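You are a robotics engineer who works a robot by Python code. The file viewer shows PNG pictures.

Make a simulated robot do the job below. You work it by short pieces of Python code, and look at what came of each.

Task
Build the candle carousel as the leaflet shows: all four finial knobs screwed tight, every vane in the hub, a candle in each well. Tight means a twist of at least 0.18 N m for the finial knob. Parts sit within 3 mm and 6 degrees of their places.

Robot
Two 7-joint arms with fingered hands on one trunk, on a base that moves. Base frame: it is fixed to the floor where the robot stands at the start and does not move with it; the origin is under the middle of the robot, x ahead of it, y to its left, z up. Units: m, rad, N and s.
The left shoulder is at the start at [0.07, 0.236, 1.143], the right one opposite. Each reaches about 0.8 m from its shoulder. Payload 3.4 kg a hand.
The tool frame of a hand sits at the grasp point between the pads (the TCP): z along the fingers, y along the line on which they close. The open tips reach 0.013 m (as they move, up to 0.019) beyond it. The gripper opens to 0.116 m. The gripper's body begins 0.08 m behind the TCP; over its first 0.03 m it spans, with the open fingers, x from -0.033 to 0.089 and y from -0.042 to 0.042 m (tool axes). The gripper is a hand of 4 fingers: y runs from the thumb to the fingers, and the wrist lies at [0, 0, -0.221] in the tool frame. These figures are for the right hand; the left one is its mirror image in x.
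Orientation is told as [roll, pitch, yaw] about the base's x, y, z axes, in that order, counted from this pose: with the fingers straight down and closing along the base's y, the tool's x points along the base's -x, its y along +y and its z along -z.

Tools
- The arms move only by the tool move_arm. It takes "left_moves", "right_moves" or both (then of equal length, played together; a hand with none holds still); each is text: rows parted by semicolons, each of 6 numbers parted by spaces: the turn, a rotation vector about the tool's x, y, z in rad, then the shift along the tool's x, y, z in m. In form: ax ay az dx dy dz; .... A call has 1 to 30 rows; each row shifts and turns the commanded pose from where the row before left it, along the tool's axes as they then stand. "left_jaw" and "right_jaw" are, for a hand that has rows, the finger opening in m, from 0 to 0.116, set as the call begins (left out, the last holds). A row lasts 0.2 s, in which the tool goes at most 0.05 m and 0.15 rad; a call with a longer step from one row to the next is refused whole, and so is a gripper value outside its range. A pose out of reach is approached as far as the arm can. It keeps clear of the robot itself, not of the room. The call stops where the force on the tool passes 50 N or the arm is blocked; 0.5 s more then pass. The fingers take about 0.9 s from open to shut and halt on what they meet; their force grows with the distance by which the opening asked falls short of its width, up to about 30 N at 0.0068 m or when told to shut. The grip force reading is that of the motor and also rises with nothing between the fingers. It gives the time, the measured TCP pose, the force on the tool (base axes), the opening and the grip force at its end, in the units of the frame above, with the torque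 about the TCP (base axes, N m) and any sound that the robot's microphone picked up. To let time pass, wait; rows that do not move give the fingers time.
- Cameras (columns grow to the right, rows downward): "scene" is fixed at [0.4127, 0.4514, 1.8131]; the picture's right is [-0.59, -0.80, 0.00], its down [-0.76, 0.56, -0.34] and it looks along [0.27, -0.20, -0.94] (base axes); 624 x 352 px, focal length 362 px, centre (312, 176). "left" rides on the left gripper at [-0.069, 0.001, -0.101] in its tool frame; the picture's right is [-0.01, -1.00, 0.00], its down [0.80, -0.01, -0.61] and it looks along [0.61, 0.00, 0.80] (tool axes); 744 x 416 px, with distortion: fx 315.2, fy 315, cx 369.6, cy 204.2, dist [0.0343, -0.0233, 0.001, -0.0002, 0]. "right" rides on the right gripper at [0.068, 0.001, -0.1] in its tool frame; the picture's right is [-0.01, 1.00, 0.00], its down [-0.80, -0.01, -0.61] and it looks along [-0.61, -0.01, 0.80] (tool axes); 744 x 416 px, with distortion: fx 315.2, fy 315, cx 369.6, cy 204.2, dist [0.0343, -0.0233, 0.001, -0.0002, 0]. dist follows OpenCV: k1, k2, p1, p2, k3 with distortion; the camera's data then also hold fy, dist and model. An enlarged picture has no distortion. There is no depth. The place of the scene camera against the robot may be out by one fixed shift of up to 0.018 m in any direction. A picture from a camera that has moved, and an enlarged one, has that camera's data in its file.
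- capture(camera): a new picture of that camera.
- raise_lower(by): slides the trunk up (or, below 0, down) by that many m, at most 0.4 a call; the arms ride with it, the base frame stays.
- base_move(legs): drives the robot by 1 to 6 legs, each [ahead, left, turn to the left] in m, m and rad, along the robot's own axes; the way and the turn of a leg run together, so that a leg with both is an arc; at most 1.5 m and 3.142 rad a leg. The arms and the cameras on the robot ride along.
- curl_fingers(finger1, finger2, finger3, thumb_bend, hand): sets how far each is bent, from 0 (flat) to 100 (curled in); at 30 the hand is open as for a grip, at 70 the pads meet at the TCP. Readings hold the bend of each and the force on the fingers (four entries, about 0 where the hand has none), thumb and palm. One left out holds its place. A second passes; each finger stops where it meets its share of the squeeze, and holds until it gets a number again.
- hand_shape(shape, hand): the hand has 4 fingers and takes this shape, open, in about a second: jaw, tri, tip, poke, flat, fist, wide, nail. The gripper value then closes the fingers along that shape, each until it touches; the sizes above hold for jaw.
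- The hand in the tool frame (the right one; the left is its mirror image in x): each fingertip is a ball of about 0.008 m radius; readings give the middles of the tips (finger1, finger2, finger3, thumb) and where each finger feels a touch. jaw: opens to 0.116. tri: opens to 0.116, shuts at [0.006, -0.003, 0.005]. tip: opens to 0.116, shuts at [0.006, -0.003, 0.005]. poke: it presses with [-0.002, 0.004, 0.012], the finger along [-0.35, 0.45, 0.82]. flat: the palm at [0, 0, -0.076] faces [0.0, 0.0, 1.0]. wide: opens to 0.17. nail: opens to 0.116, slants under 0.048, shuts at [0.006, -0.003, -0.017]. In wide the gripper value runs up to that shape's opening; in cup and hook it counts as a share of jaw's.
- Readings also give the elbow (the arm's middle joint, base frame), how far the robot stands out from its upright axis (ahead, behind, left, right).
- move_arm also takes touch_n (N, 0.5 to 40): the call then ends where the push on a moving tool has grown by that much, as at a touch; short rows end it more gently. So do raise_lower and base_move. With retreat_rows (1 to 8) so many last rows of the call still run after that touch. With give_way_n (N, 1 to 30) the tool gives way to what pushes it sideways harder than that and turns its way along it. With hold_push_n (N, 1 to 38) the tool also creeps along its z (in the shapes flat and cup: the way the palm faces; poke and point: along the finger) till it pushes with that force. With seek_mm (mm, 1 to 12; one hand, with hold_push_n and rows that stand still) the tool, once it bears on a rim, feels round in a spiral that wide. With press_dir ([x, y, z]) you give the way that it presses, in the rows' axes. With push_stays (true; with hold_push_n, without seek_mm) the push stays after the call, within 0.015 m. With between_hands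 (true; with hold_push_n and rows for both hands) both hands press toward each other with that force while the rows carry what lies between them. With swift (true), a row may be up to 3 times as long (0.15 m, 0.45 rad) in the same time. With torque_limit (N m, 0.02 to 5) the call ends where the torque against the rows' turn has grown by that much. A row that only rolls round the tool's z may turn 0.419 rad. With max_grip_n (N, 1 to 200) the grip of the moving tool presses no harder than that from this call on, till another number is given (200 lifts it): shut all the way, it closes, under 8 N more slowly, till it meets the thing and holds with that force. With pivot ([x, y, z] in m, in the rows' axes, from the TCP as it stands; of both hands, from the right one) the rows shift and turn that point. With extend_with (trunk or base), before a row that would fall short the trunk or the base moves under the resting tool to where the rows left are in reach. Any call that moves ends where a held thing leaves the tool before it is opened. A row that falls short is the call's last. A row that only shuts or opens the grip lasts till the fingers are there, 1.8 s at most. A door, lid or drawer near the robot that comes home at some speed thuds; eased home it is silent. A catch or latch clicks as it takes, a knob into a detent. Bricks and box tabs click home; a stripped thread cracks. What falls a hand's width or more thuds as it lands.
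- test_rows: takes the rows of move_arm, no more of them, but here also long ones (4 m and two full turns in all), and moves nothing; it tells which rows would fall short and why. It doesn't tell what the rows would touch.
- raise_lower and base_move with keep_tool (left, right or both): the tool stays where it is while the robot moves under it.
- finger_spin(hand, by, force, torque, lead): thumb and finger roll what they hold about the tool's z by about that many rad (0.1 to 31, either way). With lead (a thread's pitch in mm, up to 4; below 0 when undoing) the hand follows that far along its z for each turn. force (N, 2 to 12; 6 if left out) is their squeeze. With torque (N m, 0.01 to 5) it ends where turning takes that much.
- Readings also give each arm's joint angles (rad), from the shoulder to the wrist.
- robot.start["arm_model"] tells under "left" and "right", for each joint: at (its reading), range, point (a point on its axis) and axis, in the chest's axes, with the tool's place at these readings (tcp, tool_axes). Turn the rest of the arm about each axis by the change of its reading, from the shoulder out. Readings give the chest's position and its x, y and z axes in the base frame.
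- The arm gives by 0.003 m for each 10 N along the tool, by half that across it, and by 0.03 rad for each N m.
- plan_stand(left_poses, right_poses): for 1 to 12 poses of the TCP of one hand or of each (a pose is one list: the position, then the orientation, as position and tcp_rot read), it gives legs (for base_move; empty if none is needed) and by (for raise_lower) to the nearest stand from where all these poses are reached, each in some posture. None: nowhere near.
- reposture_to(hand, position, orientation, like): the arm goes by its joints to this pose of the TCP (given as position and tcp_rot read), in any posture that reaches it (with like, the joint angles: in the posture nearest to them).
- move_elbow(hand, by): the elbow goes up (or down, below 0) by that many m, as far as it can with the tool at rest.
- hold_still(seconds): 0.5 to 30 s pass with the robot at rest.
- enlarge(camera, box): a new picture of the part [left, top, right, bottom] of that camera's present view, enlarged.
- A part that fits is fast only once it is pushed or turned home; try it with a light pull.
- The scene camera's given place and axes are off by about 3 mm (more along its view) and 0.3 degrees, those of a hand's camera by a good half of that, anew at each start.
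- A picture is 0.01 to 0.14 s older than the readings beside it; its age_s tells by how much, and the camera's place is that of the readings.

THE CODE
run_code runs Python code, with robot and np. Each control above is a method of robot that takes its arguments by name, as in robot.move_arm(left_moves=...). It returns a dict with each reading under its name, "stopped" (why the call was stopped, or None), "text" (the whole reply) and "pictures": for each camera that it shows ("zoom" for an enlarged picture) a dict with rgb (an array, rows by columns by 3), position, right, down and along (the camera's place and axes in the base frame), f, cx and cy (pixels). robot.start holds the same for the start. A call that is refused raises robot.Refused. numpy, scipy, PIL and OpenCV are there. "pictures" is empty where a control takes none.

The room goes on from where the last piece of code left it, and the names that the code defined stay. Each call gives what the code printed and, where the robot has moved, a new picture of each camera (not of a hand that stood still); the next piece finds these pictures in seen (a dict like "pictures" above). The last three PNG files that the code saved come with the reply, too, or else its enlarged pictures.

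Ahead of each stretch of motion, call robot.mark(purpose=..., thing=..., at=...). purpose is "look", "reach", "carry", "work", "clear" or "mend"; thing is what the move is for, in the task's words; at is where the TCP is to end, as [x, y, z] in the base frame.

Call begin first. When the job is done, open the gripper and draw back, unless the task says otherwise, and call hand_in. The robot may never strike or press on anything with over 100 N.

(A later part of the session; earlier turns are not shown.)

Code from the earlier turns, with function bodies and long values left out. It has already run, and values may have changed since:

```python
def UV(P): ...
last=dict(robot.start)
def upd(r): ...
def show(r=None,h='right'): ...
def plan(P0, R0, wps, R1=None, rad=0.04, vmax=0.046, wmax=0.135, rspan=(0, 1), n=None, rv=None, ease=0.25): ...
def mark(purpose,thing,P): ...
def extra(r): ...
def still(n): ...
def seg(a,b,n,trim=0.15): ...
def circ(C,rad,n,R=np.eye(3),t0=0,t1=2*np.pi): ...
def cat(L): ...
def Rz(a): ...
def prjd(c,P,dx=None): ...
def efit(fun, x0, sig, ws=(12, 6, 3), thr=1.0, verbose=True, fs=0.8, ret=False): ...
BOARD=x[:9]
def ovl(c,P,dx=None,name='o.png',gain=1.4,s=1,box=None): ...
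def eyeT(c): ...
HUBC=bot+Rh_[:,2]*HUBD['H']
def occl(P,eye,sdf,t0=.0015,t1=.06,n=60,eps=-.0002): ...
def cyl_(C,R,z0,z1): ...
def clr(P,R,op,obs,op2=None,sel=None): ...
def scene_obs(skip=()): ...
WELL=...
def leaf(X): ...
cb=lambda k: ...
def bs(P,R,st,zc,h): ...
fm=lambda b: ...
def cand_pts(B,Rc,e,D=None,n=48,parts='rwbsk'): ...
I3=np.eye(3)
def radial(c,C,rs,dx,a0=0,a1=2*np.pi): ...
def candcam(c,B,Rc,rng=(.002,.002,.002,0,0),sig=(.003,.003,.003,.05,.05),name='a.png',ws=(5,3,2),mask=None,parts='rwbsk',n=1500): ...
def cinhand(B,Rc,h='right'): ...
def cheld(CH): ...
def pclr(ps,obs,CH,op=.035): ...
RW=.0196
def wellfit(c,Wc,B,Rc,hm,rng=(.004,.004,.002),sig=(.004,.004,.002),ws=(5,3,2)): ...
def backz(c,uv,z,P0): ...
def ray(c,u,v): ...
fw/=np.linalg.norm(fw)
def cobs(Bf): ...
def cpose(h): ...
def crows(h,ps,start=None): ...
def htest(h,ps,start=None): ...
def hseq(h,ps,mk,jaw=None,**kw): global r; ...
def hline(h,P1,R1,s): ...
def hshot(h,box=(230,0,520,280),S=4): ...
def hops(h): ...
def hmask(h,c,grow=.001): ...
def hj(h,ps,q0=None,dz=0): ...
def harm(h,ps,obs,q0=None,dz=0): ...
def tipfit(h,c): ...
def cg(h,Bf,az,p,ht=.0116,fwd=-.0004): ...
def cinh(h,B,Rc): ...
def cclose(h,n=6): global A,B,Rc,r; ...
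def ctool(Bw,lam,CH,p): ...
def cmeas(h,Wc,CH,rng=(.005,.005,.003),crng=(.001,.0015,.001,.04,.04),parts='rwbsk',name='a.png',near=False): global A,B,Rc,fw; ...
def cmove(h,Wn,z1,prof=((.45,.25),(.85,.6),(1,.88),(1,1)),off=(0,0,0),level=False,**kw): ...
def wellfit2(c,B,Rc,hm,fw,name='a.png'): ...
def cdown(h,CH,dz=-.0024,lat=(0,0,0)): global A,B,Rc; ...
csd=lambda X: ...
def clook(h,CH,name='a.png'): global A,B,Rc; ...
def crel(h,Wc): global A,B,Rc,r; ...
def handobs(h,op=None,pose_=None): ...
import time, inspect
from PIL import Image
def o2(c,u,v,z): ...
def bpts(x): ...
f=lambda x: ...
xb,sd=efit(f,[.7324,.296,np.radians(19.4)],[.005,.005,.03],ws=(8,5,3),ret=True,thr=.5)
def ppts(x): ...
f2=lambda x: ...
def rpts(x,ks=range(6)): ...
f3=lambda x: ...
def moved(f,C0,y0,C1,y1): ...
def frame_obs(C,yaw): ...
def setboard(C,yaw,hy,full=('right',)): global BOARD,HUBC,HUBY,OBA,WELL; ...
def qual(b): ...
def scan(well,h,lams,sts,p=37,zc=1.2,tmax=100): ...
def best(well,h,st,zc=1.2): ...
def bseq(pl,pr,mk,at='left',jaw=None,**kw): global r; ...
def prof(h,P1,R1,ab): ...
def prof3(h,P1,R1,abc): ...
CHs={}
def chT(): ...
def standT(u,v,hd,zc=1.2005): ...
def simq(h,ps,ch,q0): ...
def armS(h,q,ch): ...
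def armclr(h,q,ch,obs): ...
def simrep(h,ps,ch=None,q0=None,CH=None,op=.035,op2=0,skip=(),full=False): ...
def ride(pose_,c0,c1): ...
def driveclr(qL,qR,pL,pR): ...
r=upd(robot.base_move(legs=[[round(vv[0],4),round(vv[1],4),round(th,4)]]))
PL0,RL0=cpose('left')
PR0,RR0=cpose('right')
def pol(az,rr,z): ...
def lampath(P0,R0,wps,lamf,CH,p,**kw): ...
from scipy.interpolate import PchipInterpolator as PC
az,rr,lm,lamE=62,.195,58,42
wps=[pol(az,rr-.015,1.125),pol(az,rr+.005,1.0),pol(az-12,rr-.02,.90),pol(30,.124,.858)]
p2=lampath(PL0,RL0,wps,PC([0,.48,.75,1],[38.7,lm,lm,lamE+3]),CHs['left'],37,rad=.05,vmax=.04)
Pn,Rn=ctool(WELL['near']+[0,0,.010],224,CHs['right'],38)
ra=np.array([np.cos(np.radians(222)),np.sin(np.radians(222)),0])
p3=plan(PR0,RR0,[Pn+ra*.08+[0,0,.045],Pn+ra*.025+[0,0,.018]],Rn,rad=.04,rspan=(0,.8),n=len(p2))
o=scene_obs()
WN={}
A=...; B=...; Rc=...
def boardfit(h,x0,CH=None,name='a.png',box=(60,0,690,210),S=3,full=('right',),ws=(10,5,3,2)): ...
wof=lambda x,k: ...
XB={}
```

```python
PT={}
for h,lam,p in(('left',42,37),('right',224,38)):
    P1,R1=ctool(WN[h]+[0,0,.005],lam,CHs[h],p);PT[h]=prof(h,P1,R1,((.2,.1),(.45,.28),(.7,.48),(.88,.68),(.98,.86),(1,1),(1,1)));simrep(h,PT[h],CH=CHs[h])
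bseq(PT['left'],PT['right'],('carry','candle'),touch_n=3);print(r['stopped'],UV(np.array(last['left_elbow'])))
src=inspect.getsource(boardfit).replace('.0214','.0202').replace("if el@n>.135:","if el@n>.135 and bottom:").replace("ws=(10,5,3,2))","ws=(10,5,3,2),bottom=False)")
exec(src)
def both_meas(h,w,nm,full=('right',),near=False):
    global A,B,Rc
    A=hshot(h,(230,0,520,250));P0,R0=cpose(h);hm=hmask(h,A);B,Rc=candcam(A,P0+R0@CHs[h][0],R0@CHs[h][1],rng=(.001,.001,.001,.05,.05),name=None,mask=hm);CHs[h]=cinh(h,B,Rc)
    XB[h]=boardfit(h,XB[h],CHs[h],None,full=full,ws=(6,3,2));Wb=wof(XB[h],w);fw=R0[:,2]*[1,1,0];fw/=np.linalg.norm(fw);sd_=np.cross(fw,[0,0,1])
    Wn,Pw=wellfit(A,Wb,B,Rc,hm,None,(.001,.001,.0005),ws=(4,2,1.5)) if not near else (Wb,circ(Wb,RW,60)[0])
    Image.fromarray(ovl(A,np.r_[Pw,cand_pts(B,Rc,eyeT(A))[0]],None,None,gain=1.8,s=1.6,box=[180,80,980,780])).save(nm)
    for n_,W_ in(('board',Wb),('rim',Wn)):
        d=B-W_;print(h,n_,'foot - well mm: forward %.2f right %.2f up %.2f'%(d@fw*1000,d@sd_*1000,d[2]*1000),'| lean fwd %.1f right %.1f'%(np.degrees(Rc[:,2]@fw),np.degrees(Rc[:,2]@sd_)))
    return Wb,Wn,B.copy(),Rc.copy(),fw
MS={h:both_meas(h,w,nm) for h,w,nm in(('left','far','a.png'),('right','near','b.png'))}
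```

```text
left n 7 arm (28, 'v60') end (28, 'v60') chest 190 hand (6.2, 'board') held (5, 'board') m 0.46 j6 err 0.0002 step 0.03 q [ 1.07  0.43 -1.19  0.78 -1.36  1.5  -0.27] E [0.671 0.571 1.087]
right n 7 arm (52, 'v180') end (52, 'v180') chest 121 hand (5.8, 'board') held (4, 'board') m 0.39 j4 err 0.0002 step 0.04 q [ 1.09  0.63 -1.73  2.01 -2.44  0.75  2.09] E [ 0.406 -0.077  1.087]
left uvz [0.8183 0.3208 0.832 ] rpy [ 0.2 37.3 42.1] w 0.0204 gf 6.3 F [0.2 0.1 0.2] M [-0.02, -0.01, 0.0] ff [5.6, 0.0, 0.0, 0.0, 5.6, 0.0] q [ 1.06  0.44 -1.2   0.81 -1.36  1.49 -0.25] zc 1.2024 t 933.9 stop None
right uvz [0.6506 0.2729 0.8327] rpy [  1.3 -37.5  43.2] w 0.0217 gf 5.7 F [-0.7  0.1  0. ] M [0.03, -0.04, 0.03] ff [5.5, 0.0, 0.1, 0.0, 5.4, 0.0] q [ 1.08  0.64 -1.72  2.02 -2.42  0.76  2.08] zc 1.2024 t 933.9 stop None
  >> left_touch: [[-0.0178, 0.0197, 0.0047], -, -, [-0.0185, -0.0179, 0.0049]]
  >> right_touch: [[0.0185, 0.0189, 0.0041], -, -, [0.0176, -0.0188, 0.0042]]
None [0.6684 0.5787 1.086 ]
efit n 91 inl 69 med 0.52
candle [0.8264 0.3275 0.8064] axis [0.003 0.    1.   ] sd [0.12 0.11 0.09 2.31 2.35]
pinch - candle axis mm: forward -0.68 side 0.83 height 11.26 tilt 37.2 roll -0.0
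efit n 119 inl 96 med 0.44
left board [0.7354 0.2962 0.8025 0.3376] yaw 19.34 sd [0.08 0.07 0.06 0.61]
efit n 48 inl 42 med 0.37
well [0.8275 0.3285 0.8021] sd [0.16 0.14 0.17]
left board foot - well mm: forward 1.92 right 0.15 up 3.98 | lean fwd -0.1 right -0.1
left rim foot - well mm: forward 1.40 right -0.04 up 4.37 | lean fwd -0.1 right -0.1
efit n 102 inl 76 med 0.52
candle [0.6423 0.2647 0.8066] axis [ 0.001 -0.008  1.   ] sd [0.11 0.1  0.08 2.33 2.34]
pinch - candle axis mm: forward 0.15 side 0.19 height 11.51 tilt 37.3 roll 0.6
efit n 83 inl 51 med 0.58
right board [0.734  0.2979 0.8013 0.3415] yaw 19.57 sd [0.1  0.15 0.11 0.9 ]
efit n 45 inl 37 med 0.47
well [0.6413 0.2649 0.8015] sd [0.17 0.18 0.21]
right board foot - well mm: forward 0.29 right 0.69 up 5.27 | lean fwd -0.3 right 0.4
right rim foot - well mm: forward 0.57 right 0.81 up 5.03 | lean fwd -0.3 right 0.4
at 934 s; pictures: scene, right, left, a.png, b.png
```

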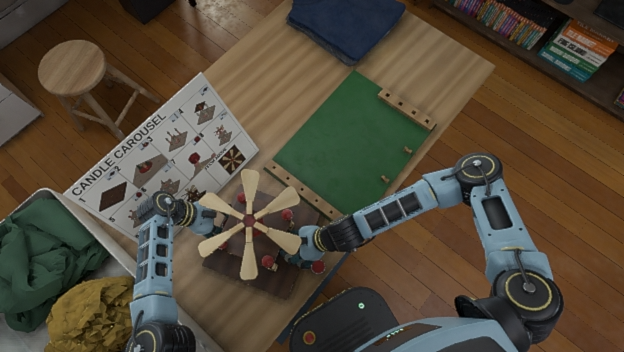

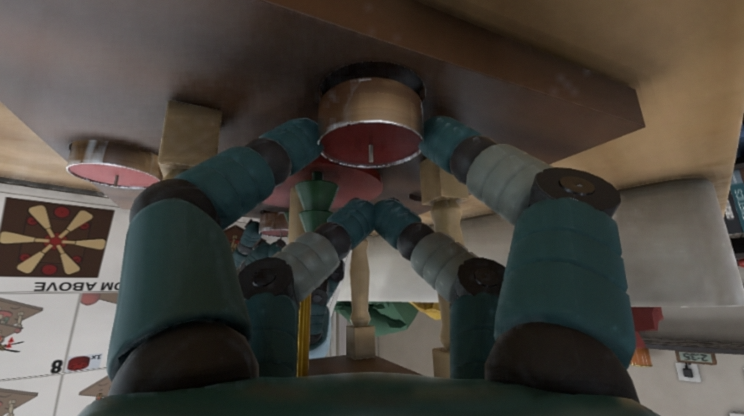

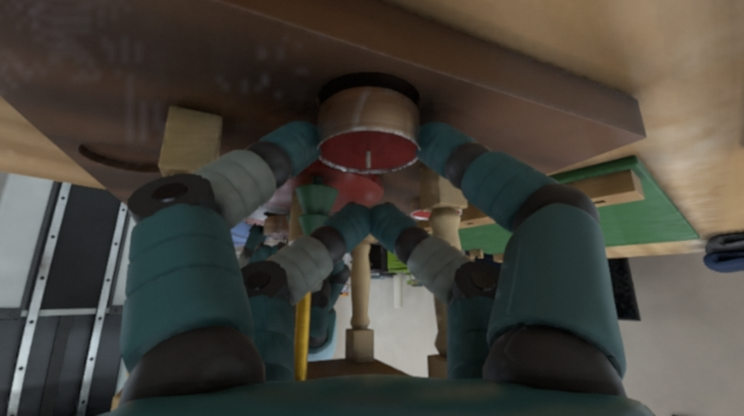

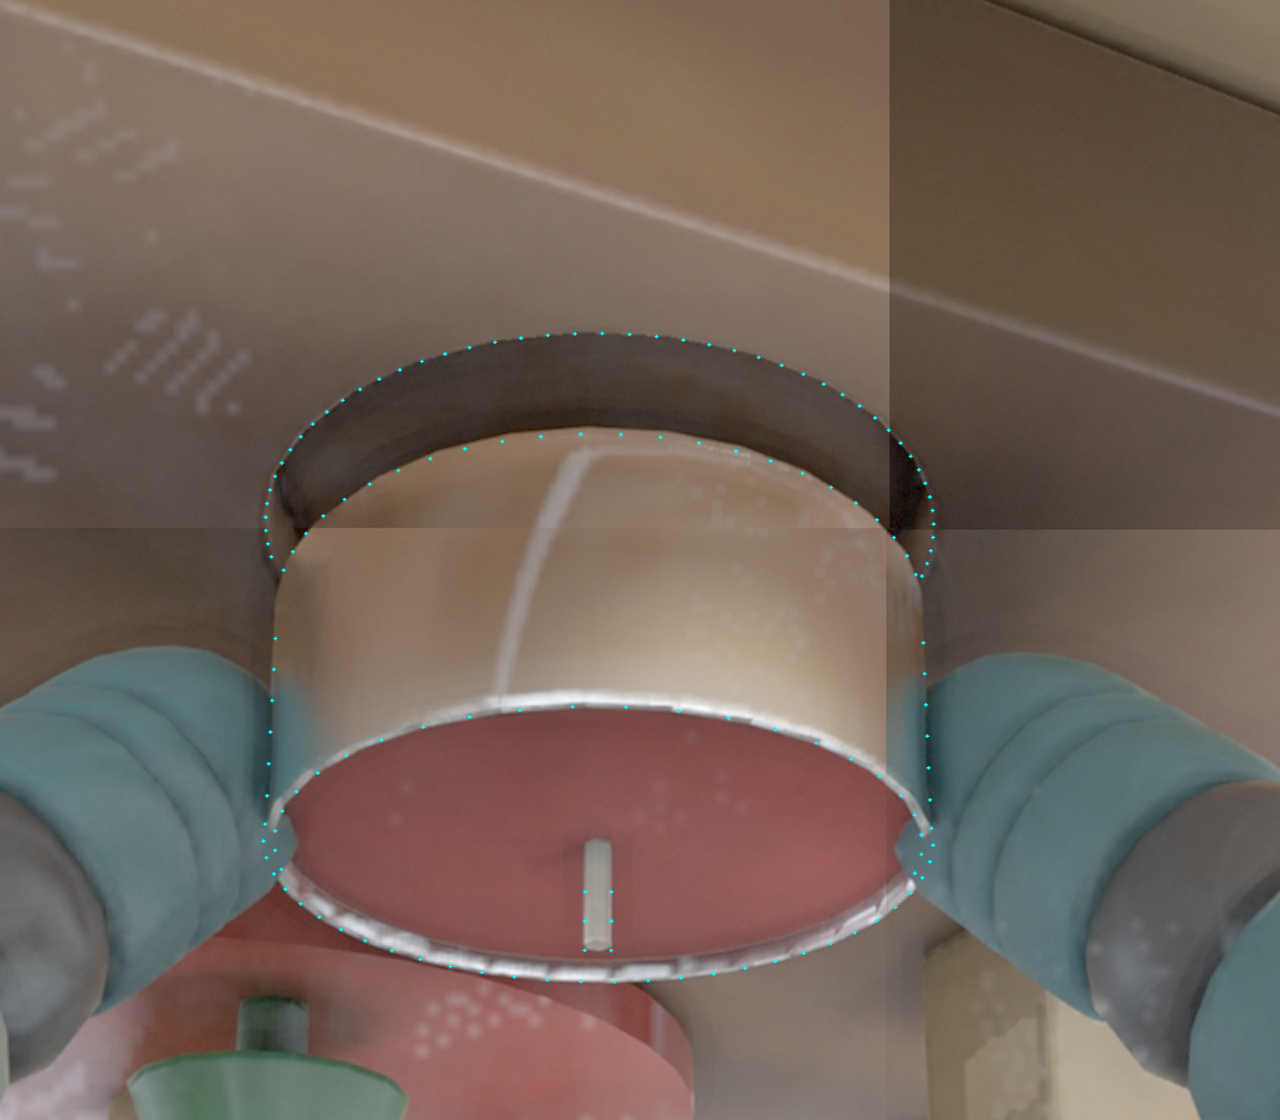

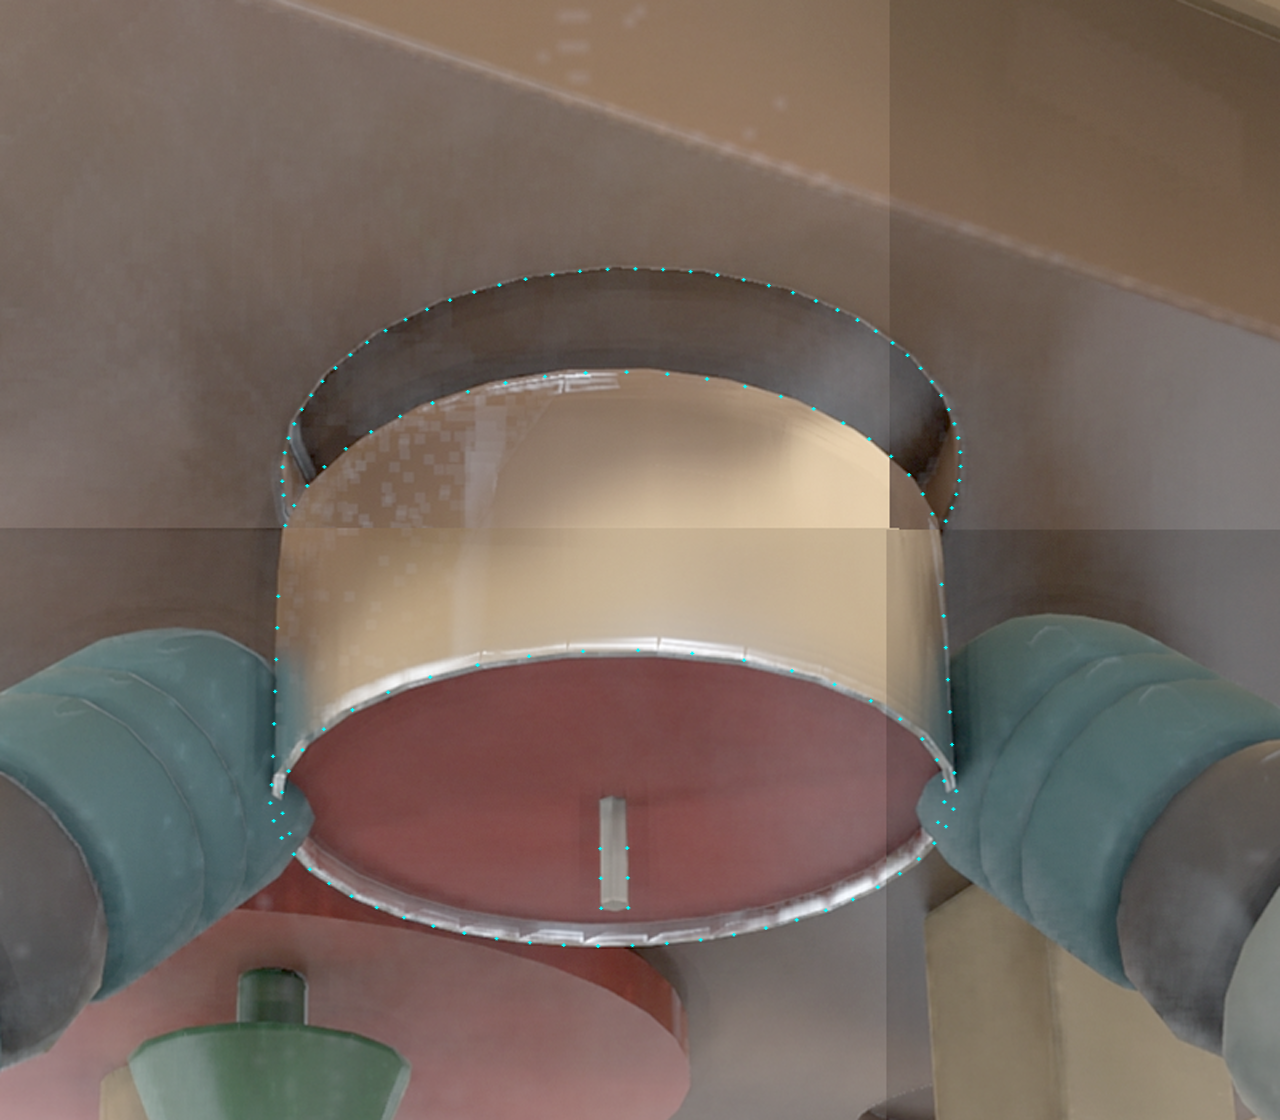

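```python
def smallps(h,f,s,z,ab=((.5,.3),(.9,.7),(1,1),(1,1))):
    P0,R0=cpose(h);fw=R0[:,2]*[1,1,0];fw/=np.linalg.norm(fw);sd_=np.cross(fw,[0,0,1]);return [(P0+((fw*f+sd_*s)*a+np.array([0,0,z*b]))*1e-3,R0) for a,b in ab]
bseq(smallps('left',-1.1,0,-3.1),smallps('right',0,-.6,-4.0),('carry','candle'),touch_n=3);print(r['stopped'])
MS={h:both_meas(h,w,nm) for h,w,nm in(('left','far','a.png'),('right','near','b.png'))}
```

```text
left uvz [0.8188 0.3204 0.8295] rpy [ 0.2 37.3 42.1] w 0.0204 gf 5.8 F [0.2 0.7 0.3] M [0.02, -0.01, -0.01] ff [5.6, 0.0, 0.0, 0.0, 5.6, 0.1] q [ 1.06  0.44 -1.2   0.79 -1.36  1.49 -0.26] zc 1.2024 t 934.9 stop None
right uvz [0.6488 0.2744 0.8307] rpy [  1.3 -37.5  43.2] w 0.0217 gf 6.2 F [ 0.2 -0.9 -0.1] M [0.02, 0.02, 0.01] ff [5.4, 0.1, 0.0, 0.0, 5.4, 0.0] q [ 1.07  0.64 -1.72  2.02 -2.44  0.75  2.08] zc 1.2024 t 934.9 stop None
  >> left_touch: [[-0.018, 0.0201, 0.0048], -, -, [-0.02, -0.0188, 0.005]]
  >> right_touch: [[0.0198, 0.019, 0.0037], -, -, [0.0183, -0.0189, 0.0039]]
None
efit n 90 inl 69 med 0.47
candle [0.8268 0.3281 0.8027] axis [0.002 0.    1.   ] sd [0.12 0.11 0.09 2.3  2.27]
pinch - candle axis mm: forward -0.69 side 0.84 height 11.25 tilt 37.2 roll 0.0
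efit n 108 inl 89 med 0.32
left board [0.7338 0.2968 0.8013 0.3338] yaw 19.13 sd [0.1  0.08 0.06 0.71]
efit n 43 inl 40 med 0.29
well [0.827  0.3287 0.8012] sd [0.21 0.17 0.21]
left board foot - well mm: forward 0.29 right -0.76 up 1.41 | lean fwd -0.1 right -0.1
left rim foot - well mm: forward 0.48 right -0.34 up 1.54 | lean fwd -0.1 right -0.1
efit n 102 inl 74 med 0.54
candle [0.6412 0.2655 0.8044] axis [-0.001 -0.008  1.   ] sd [0.11 0.1  0.08 2.28 2.34]
pinch - candle axis mm: forward 0.11 side 0.20 height 11.53 tilt 37.3 roll 0.6
efit n 49 inl 27 med 0.9
right board [0.7333 0.2982 0.8021 0.3471] yaw 19.89 sd [0.17 0.15 0.17 1.32]
efit n 30 inl 21 med 0.63
well [0.6416 0.2653 0.8018] sd [0.19 0.17 0.21]
right board foot - well mm: forward 0.59 right -0.33 up 2.29 | lean fwd -0.4 right 0.3
right rim foot - well mm: forward -0.10 right -0.37 up 2.55 | lean fwd -0.4 right 0.3
at 935 s; pictures: scene, right, a.png, b.png
```

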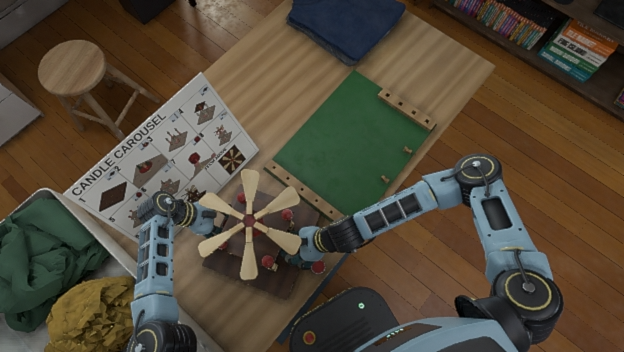

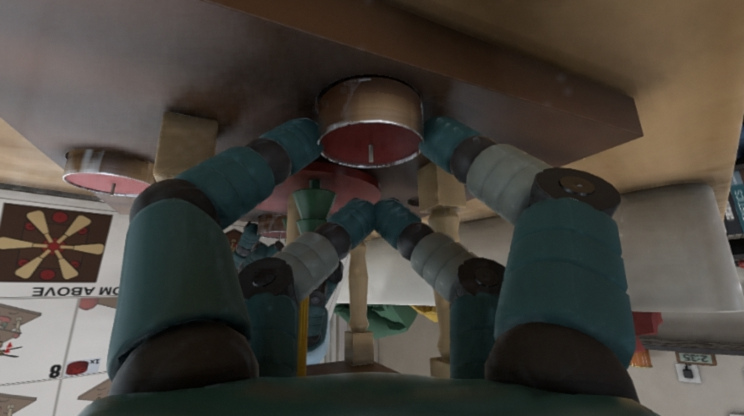

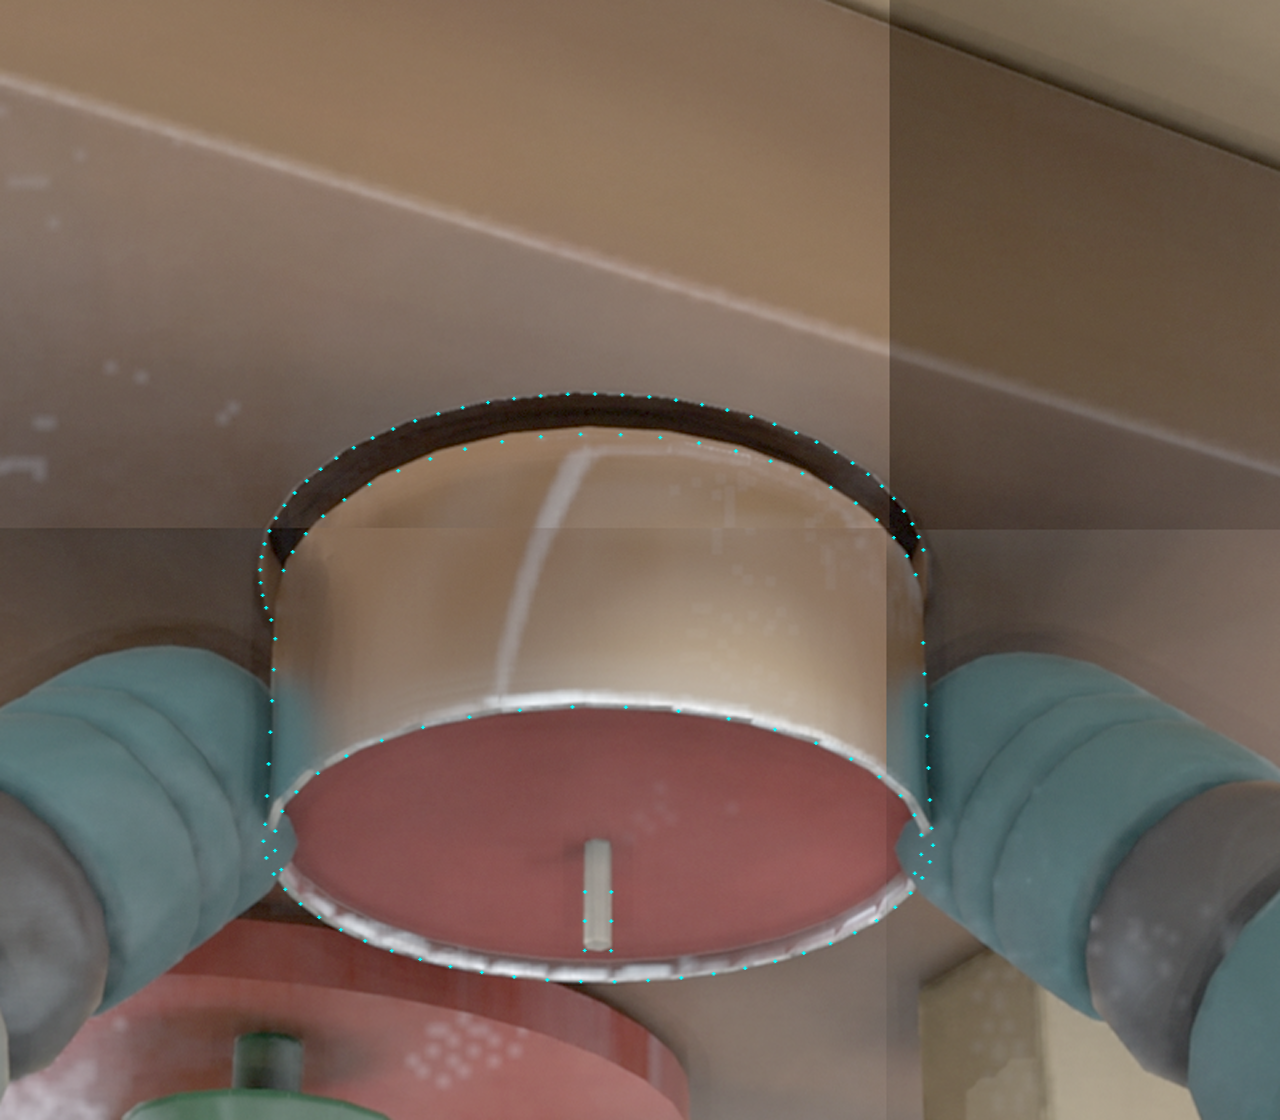

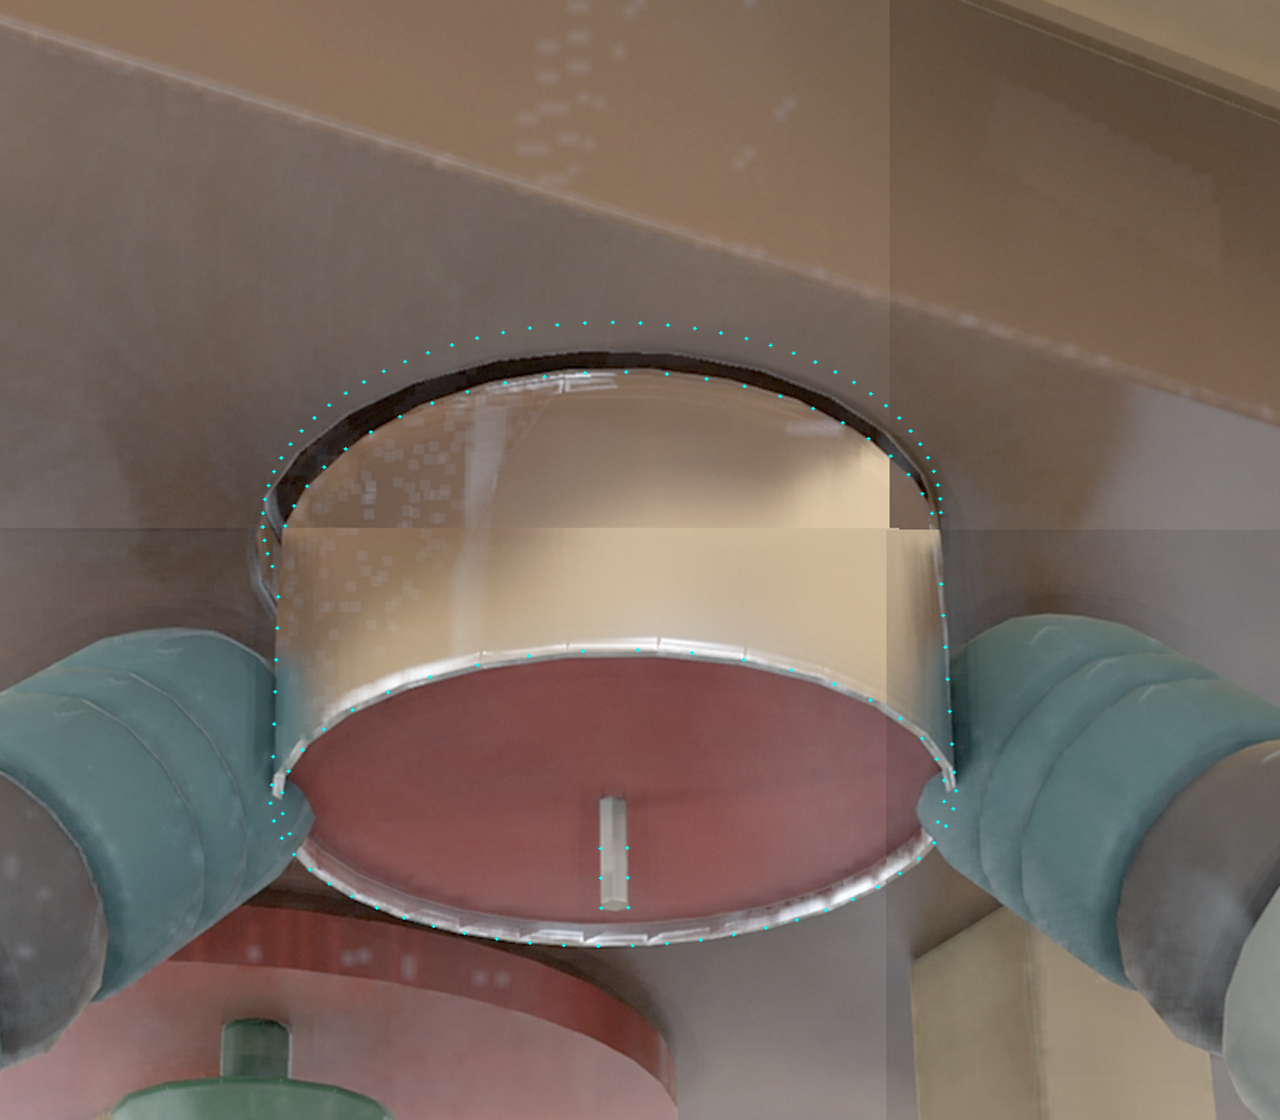

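```python
for h,w,nm in(('left','far','a.png'),('right','near','b.png')):
    Wn,CHs[h]=cmeas(h,WN[h],CHs[h],name=nm,near=True);WN[h]=Wn
    x0=XB[h].copy();x0[3]=xb[2];x0[:3]+=Wn-wof(x0,w);XB[h]=boardfit(h,x0,CHs[h],None,ws=(6,3,2));d=B-wof(XB[h],w);print('board: forward %.2f right %.2f up %.2f'%(d@fw*1000,d@np.cross(fw,[0,0,1])*1000,d[2]*1000))
```

```text
efit n 91 inl 69 med 0.48
candle [0.8268 0.3281 0.8027] axis [0.002 0.    1.   ] sd [0.12 0.11 0.09 2.3  2.29]
pinch - candle axis mm: forward -0.69 side 0.84 height 11.25 tilt 37.2 roll 0.0
[(1322, np.float64(0.5), np.float64(-0.2), np.float64(1.5)), (1321, np.float64(1.0), np.float64(-0.2), np.float64(1.0)), (1315, np.float64(1.0), np.float64(-0.2), np.float64(1.3)), (1295, np.float64(2.0), np.float64(-0.5), np.float64(0.2))]
efit n 54 inl 49 med 0.33
candle foot - well mm: forward 0.52 right -0.34 up 1.51 [0.18 0.16 0.19]
efit n 121 inl 91 med 0.48
left board [0.7349 0.2967 0.8016 0.3355] yaw 19.23 sd [0.09 0.07 0.07 0.64]
board: forward 1.14 right -0.18 up 1.10
efit n 103 inl 73 med 0.55
candle [0.6413 0.2655 0.8044] axis [-0.001 -0.008  1.   ] sd [0.11 0.1  0.08 2.28 2.34]
pinch - candle axis mm: forward 0.10 side 0.20 height 11.54 tilt 37.3 roll 0.6
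[(1311, np.float64(2.0), np.float64(-0.2), np.float64(-0.5)), (1305, np.float64(1.0), np.float64(-0.2), np.float64(0.2)), (1302, np.float64(1.5), np.float64(-0.2), np.float64(0.0)), (1280, np.float64(1.5), np.float64(-0.2), np.float64(-0.2))]
efit n 52 inl 32 med 0.64
candle foot - well mm: forward 1.59 right -0.34 up -0.42 [0.18 0.18 0.2 ]
efit n 70 inl 46 med 0.69
right board [0.7336 0.2975 0.8042 0.3427] yaw 19.64 sd [0.14 0.1  0.13 0.87]
board: forward 0.69 right -0.66 up 0.21
at 935 s; pictures: a.png, b.png
```

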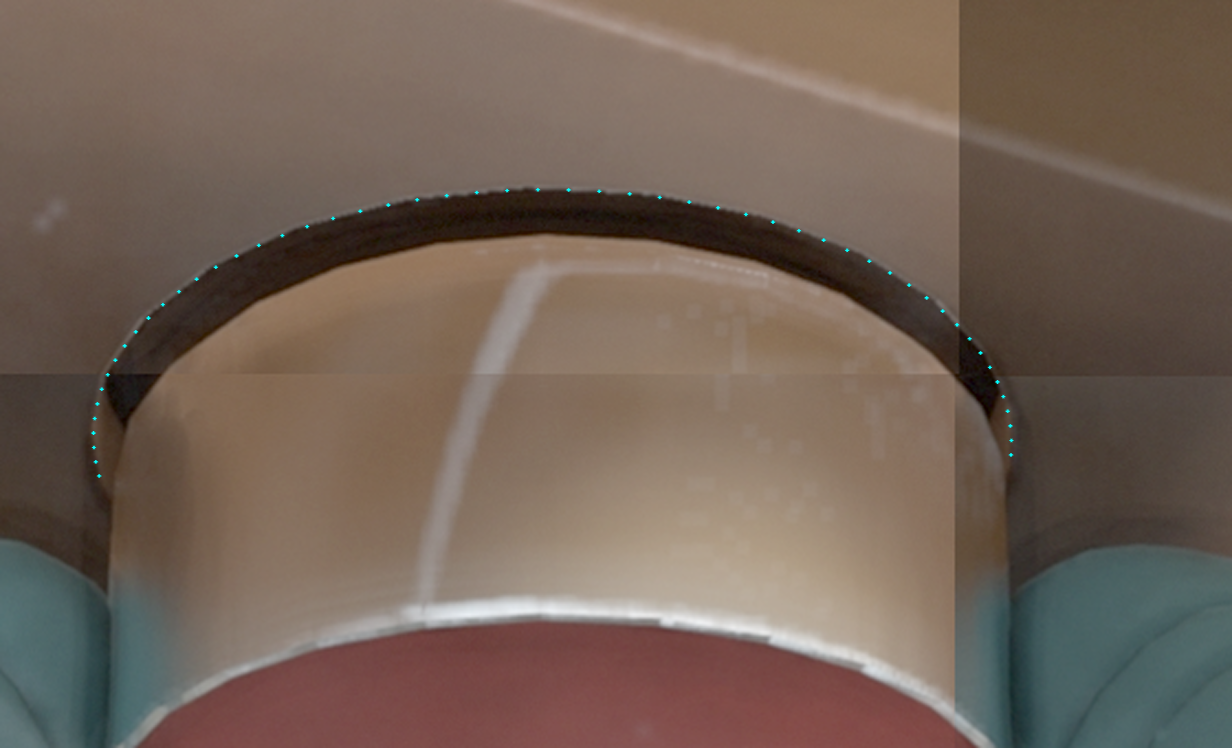

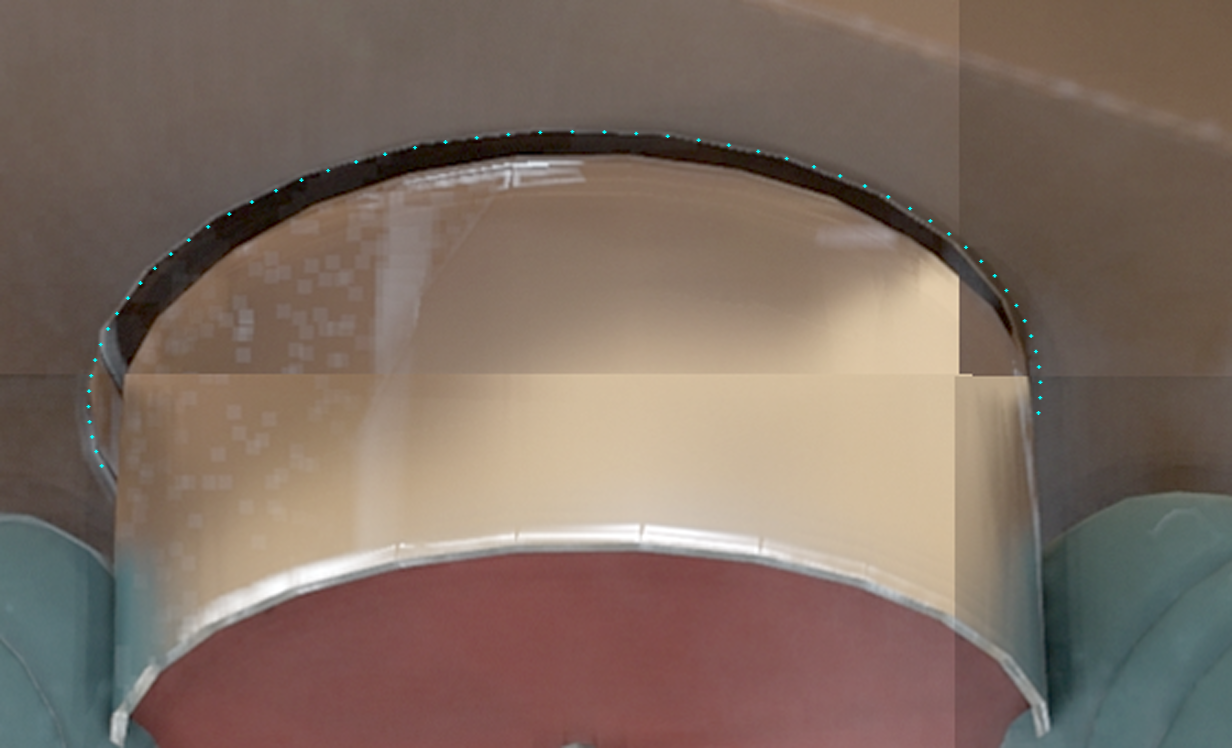

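```python
ab=((.8,.2),(1,.6),(1,1),(1,1))
bseq(smallps('left',-.3,.3,-2.2,ab),smallps('right',0,.65,-1.2,ab),('carry','candle'),touch_n=3);print(r['stopped'])
for h,w,nm in(('left','far','a.png'),('right','near','b.png')):
    A=hshot(h,(230,0,520,250));P0,R0=cpose(h);B,Rc=candcam(A,P0+R0@CHs[h][0],R0@CHs[h][1],rng=(.0005,.001,.0005,.05,.05),name=None,parts='rwsk',mask=hmask(h,A));cinh(h,B,Rc)
    Image.fromarray(ovl(A,HUBC[None]+9,None,None,gain=1.8,s=1.6,box=[180,180,980,780])).save(nm)
```

```text
left uvz [0.8181 0.3221 0.8275] rpy [ 0.1 37.2 41.9] w 0.0204 gf 5.9 F [ 0.6 -0.5  0.5] M [0.01, -0.01, 0.0] ff [5.5, 0.0, 0.0, 0.1, 6.5, 0.1] q [ 1.06  0.44 -1.2   0.79 -1.36  1.49 -0.26] zc 1.2024 t 936.0 stop None
right uvz [0.6493 0.2734 0.8278] rpy [  1.3 -37.5  43.2] w 0.0217 gf 6.5 F [ 0.4  0.2 -0.7] M [-0.02, -0.02, -0.01] ff [5.3, 0.0, 0.0, 0.0, 5.3, 0.0] q [ 1.06  0.64 -1.72  2.01 -2.44  0.75  2.08] zc 1.2024 t 936.0 stop None
  >> left_touch: [[-0.0175, 0.02, 0.0045], -, -, [-0.0185, -0.0195, 0.0063]]
  >> right_touch: [[0.0186, 0.019, 0.0038], -, -, [0.0177, -0.0196, 0.0036]]
None
efit n 62 inl 57 med 0.21
candle [0.8256 0.328  0.8014] axis [0.002 0.002 1.   ] sd [0.26 0.22 0.16 2.56 2.63]
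pinch - candle axis mm: forward -0.82 side 0.83 height 11.28 tilt 37.2 roll -0.0
efit n 70 inl 60 med 0.35
candle [0.6416 0.264  0.8033] axis [ 0.005 -0.003  1.   ] sd [0.17 0.16 0.12 2.23 2.41]
pinch - candle axis mm: forward 0.15 side 0.19 height 11.40 tilt 37.8 roll 0.6
at 936 s; pictures: scene, a.png, b.png
```

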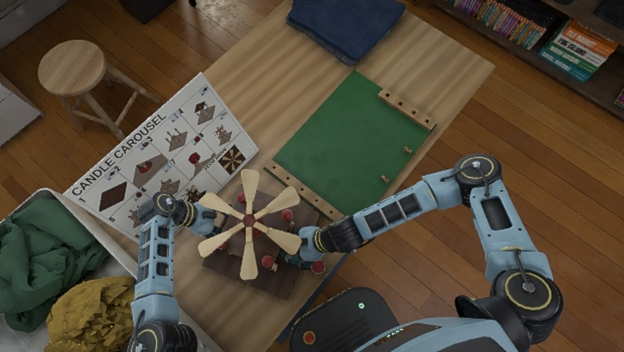

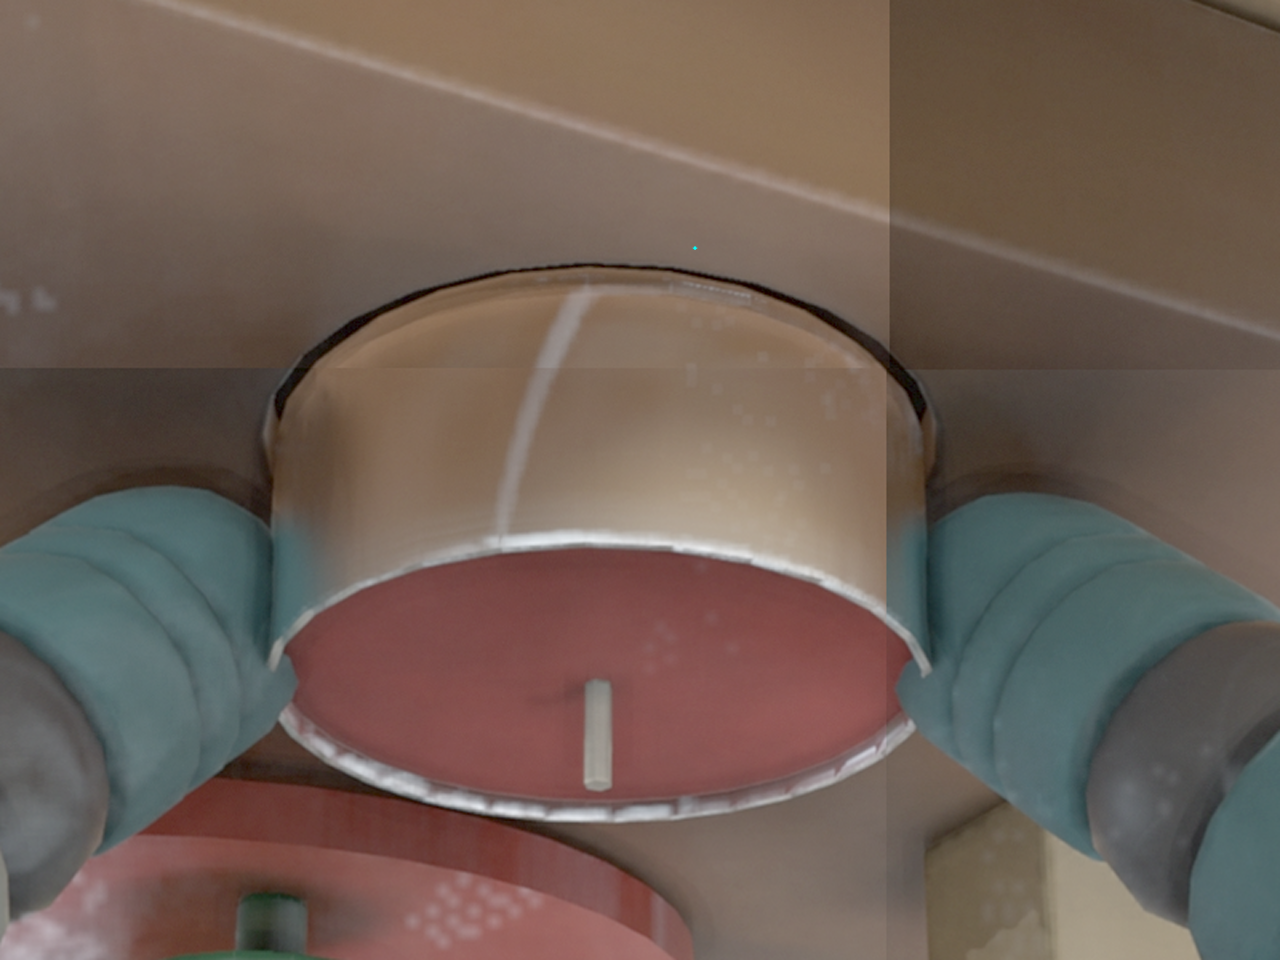

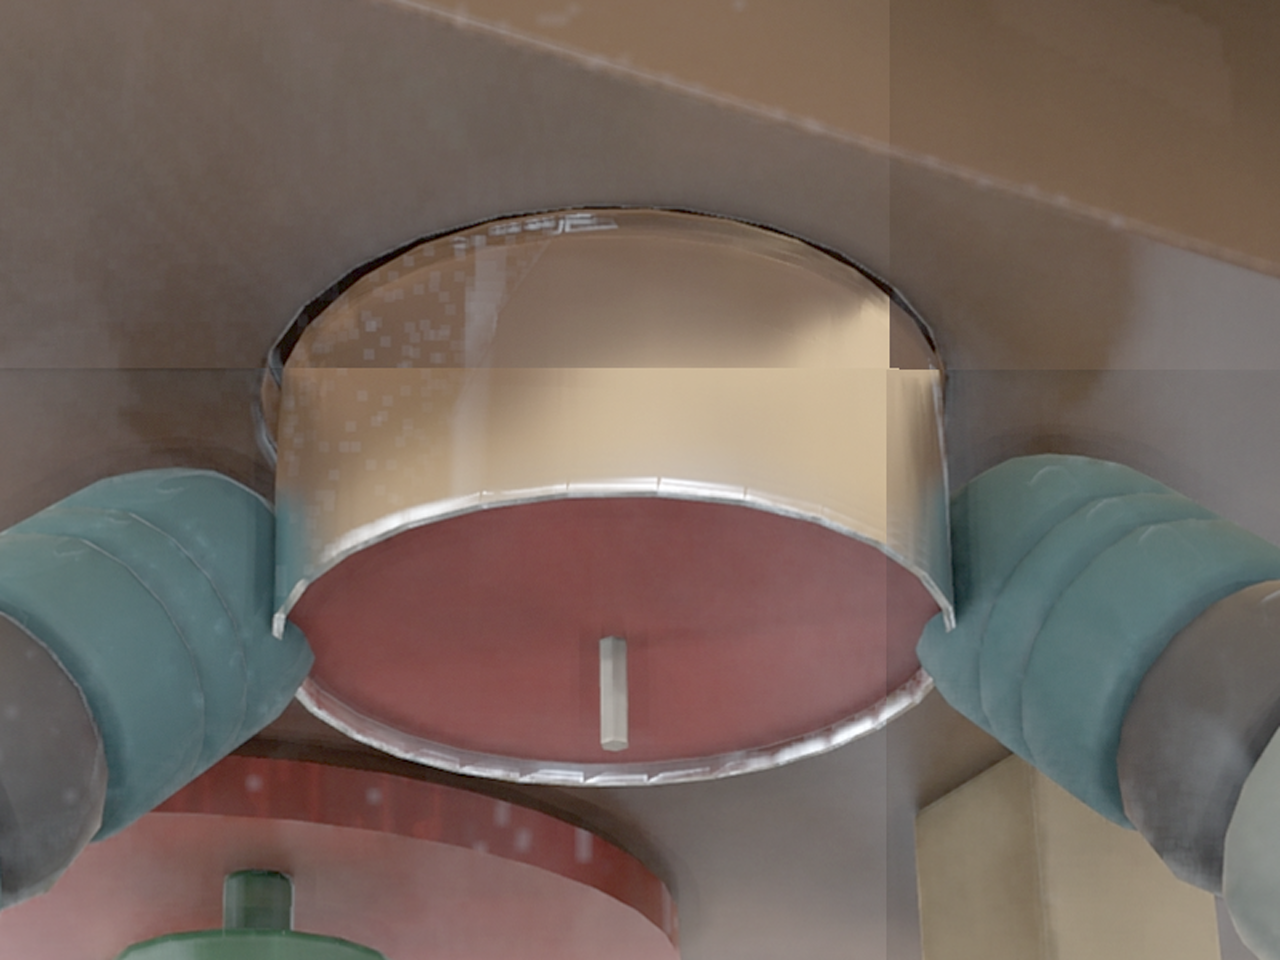

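```python
for h in('left','right'): print(h,clr(*cpose(h),.044,{k:f for k,f in scene_obs().items() if k not in('board','table')}))
B0s={h:cpose(h)[0]+cpose(h)[1]@CHs[h][0] for h in('left','right')}
mark('clear','candle',cpose('left')[0]);r=upd(robot.move_arm(left_moves=still(3),right_moves=still(3),left_jaw=.044,right_jaw=.044));print(r['stopped']);extra(r)
for h,nm in(('left','a.png'),('right','b.png')):
    show(h=h);print(hops(h));A=hshot(h,(230,0,520,250));B,Rc=candcam(A,B0s[h]-[0,0,.003],I3,rng=(.002,.002,.003,.13,.13),name=None,parts='rwk',mask=hmask(h,A),n=2500);print('dropped by',((B-B0s[h])*1000).round(2))
    Image.fromarray(ovl(A,cand_pts(B,Rc,eyeT(A),parts='rwk')[0],None,None,gain=1.8,s=1.4,box=[100,180,1060,960])).save(nm)
```

```text
left {'col1': 2.5, 'trees': 7.4, 'col0': 8.5, 'turn': 13.7}
right {'col3': 3.6, 'trees': 9.8, 'col2': 13.5, 'turn': 17.0}
None
  >> left_touch: [-, -, -, [-0.0229, -0.0332, 0.0144]]
  >> right_mean force: [0.1, 0.09, 0.02]
left uvz [0.818  0.322  0.8275] rpy [ 0.1 37.2 41.9] w 0.0433 gf 0.0 F [-0.4 -0.7  0.9] M [0.02, -0.03, -0.01] ff [0.2, 0.0, 0.0, 0.0, 0.5, 0.0] q [ 1.06  0.44 -1.2   0.79 -1.36  1.49 -0.26] zc 1.2024 t 937.7 stop None
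(np.float64(0.0435), np.float64(0.0436))
efit n 80 inl 78 med 0.28
candle [0.8256 0.3286 0.7979] axis [0.006 0.003 1.   ] sd [0.14 0.12 0.09 2.19 2.17]
dropped by [-0.14  0.45 -3.53]
right uvz [0.6491 0.2733 0.8276] rpy [  1.3 -37.6  43.2] w 0.0438 gf 0.1 F [0.3 0.1 0.8] M [0.01, 0.0, 0.01] ff [0.1, 0.1, 0.0, 0.0, 0.1, 0.1] q [ 1.06  0.64 -1.72  2.01 -2.44  0.75  2.08] zc 1.2024 t 937.7 stop None
(np.float64(0.043399999999999994), np.float64(0.0437))
efit n 80 inl 74 med 0.27
candle [0.6413 0.2637 0.8015] axis [0.105 0.009 0.994] sd [0.14 0.13 0.09 2.07 1.9 ]
dropped by [-0.41 -0.37 -1.67]
at 938 s; pictures: scene, right, left, a.png, b.png
```

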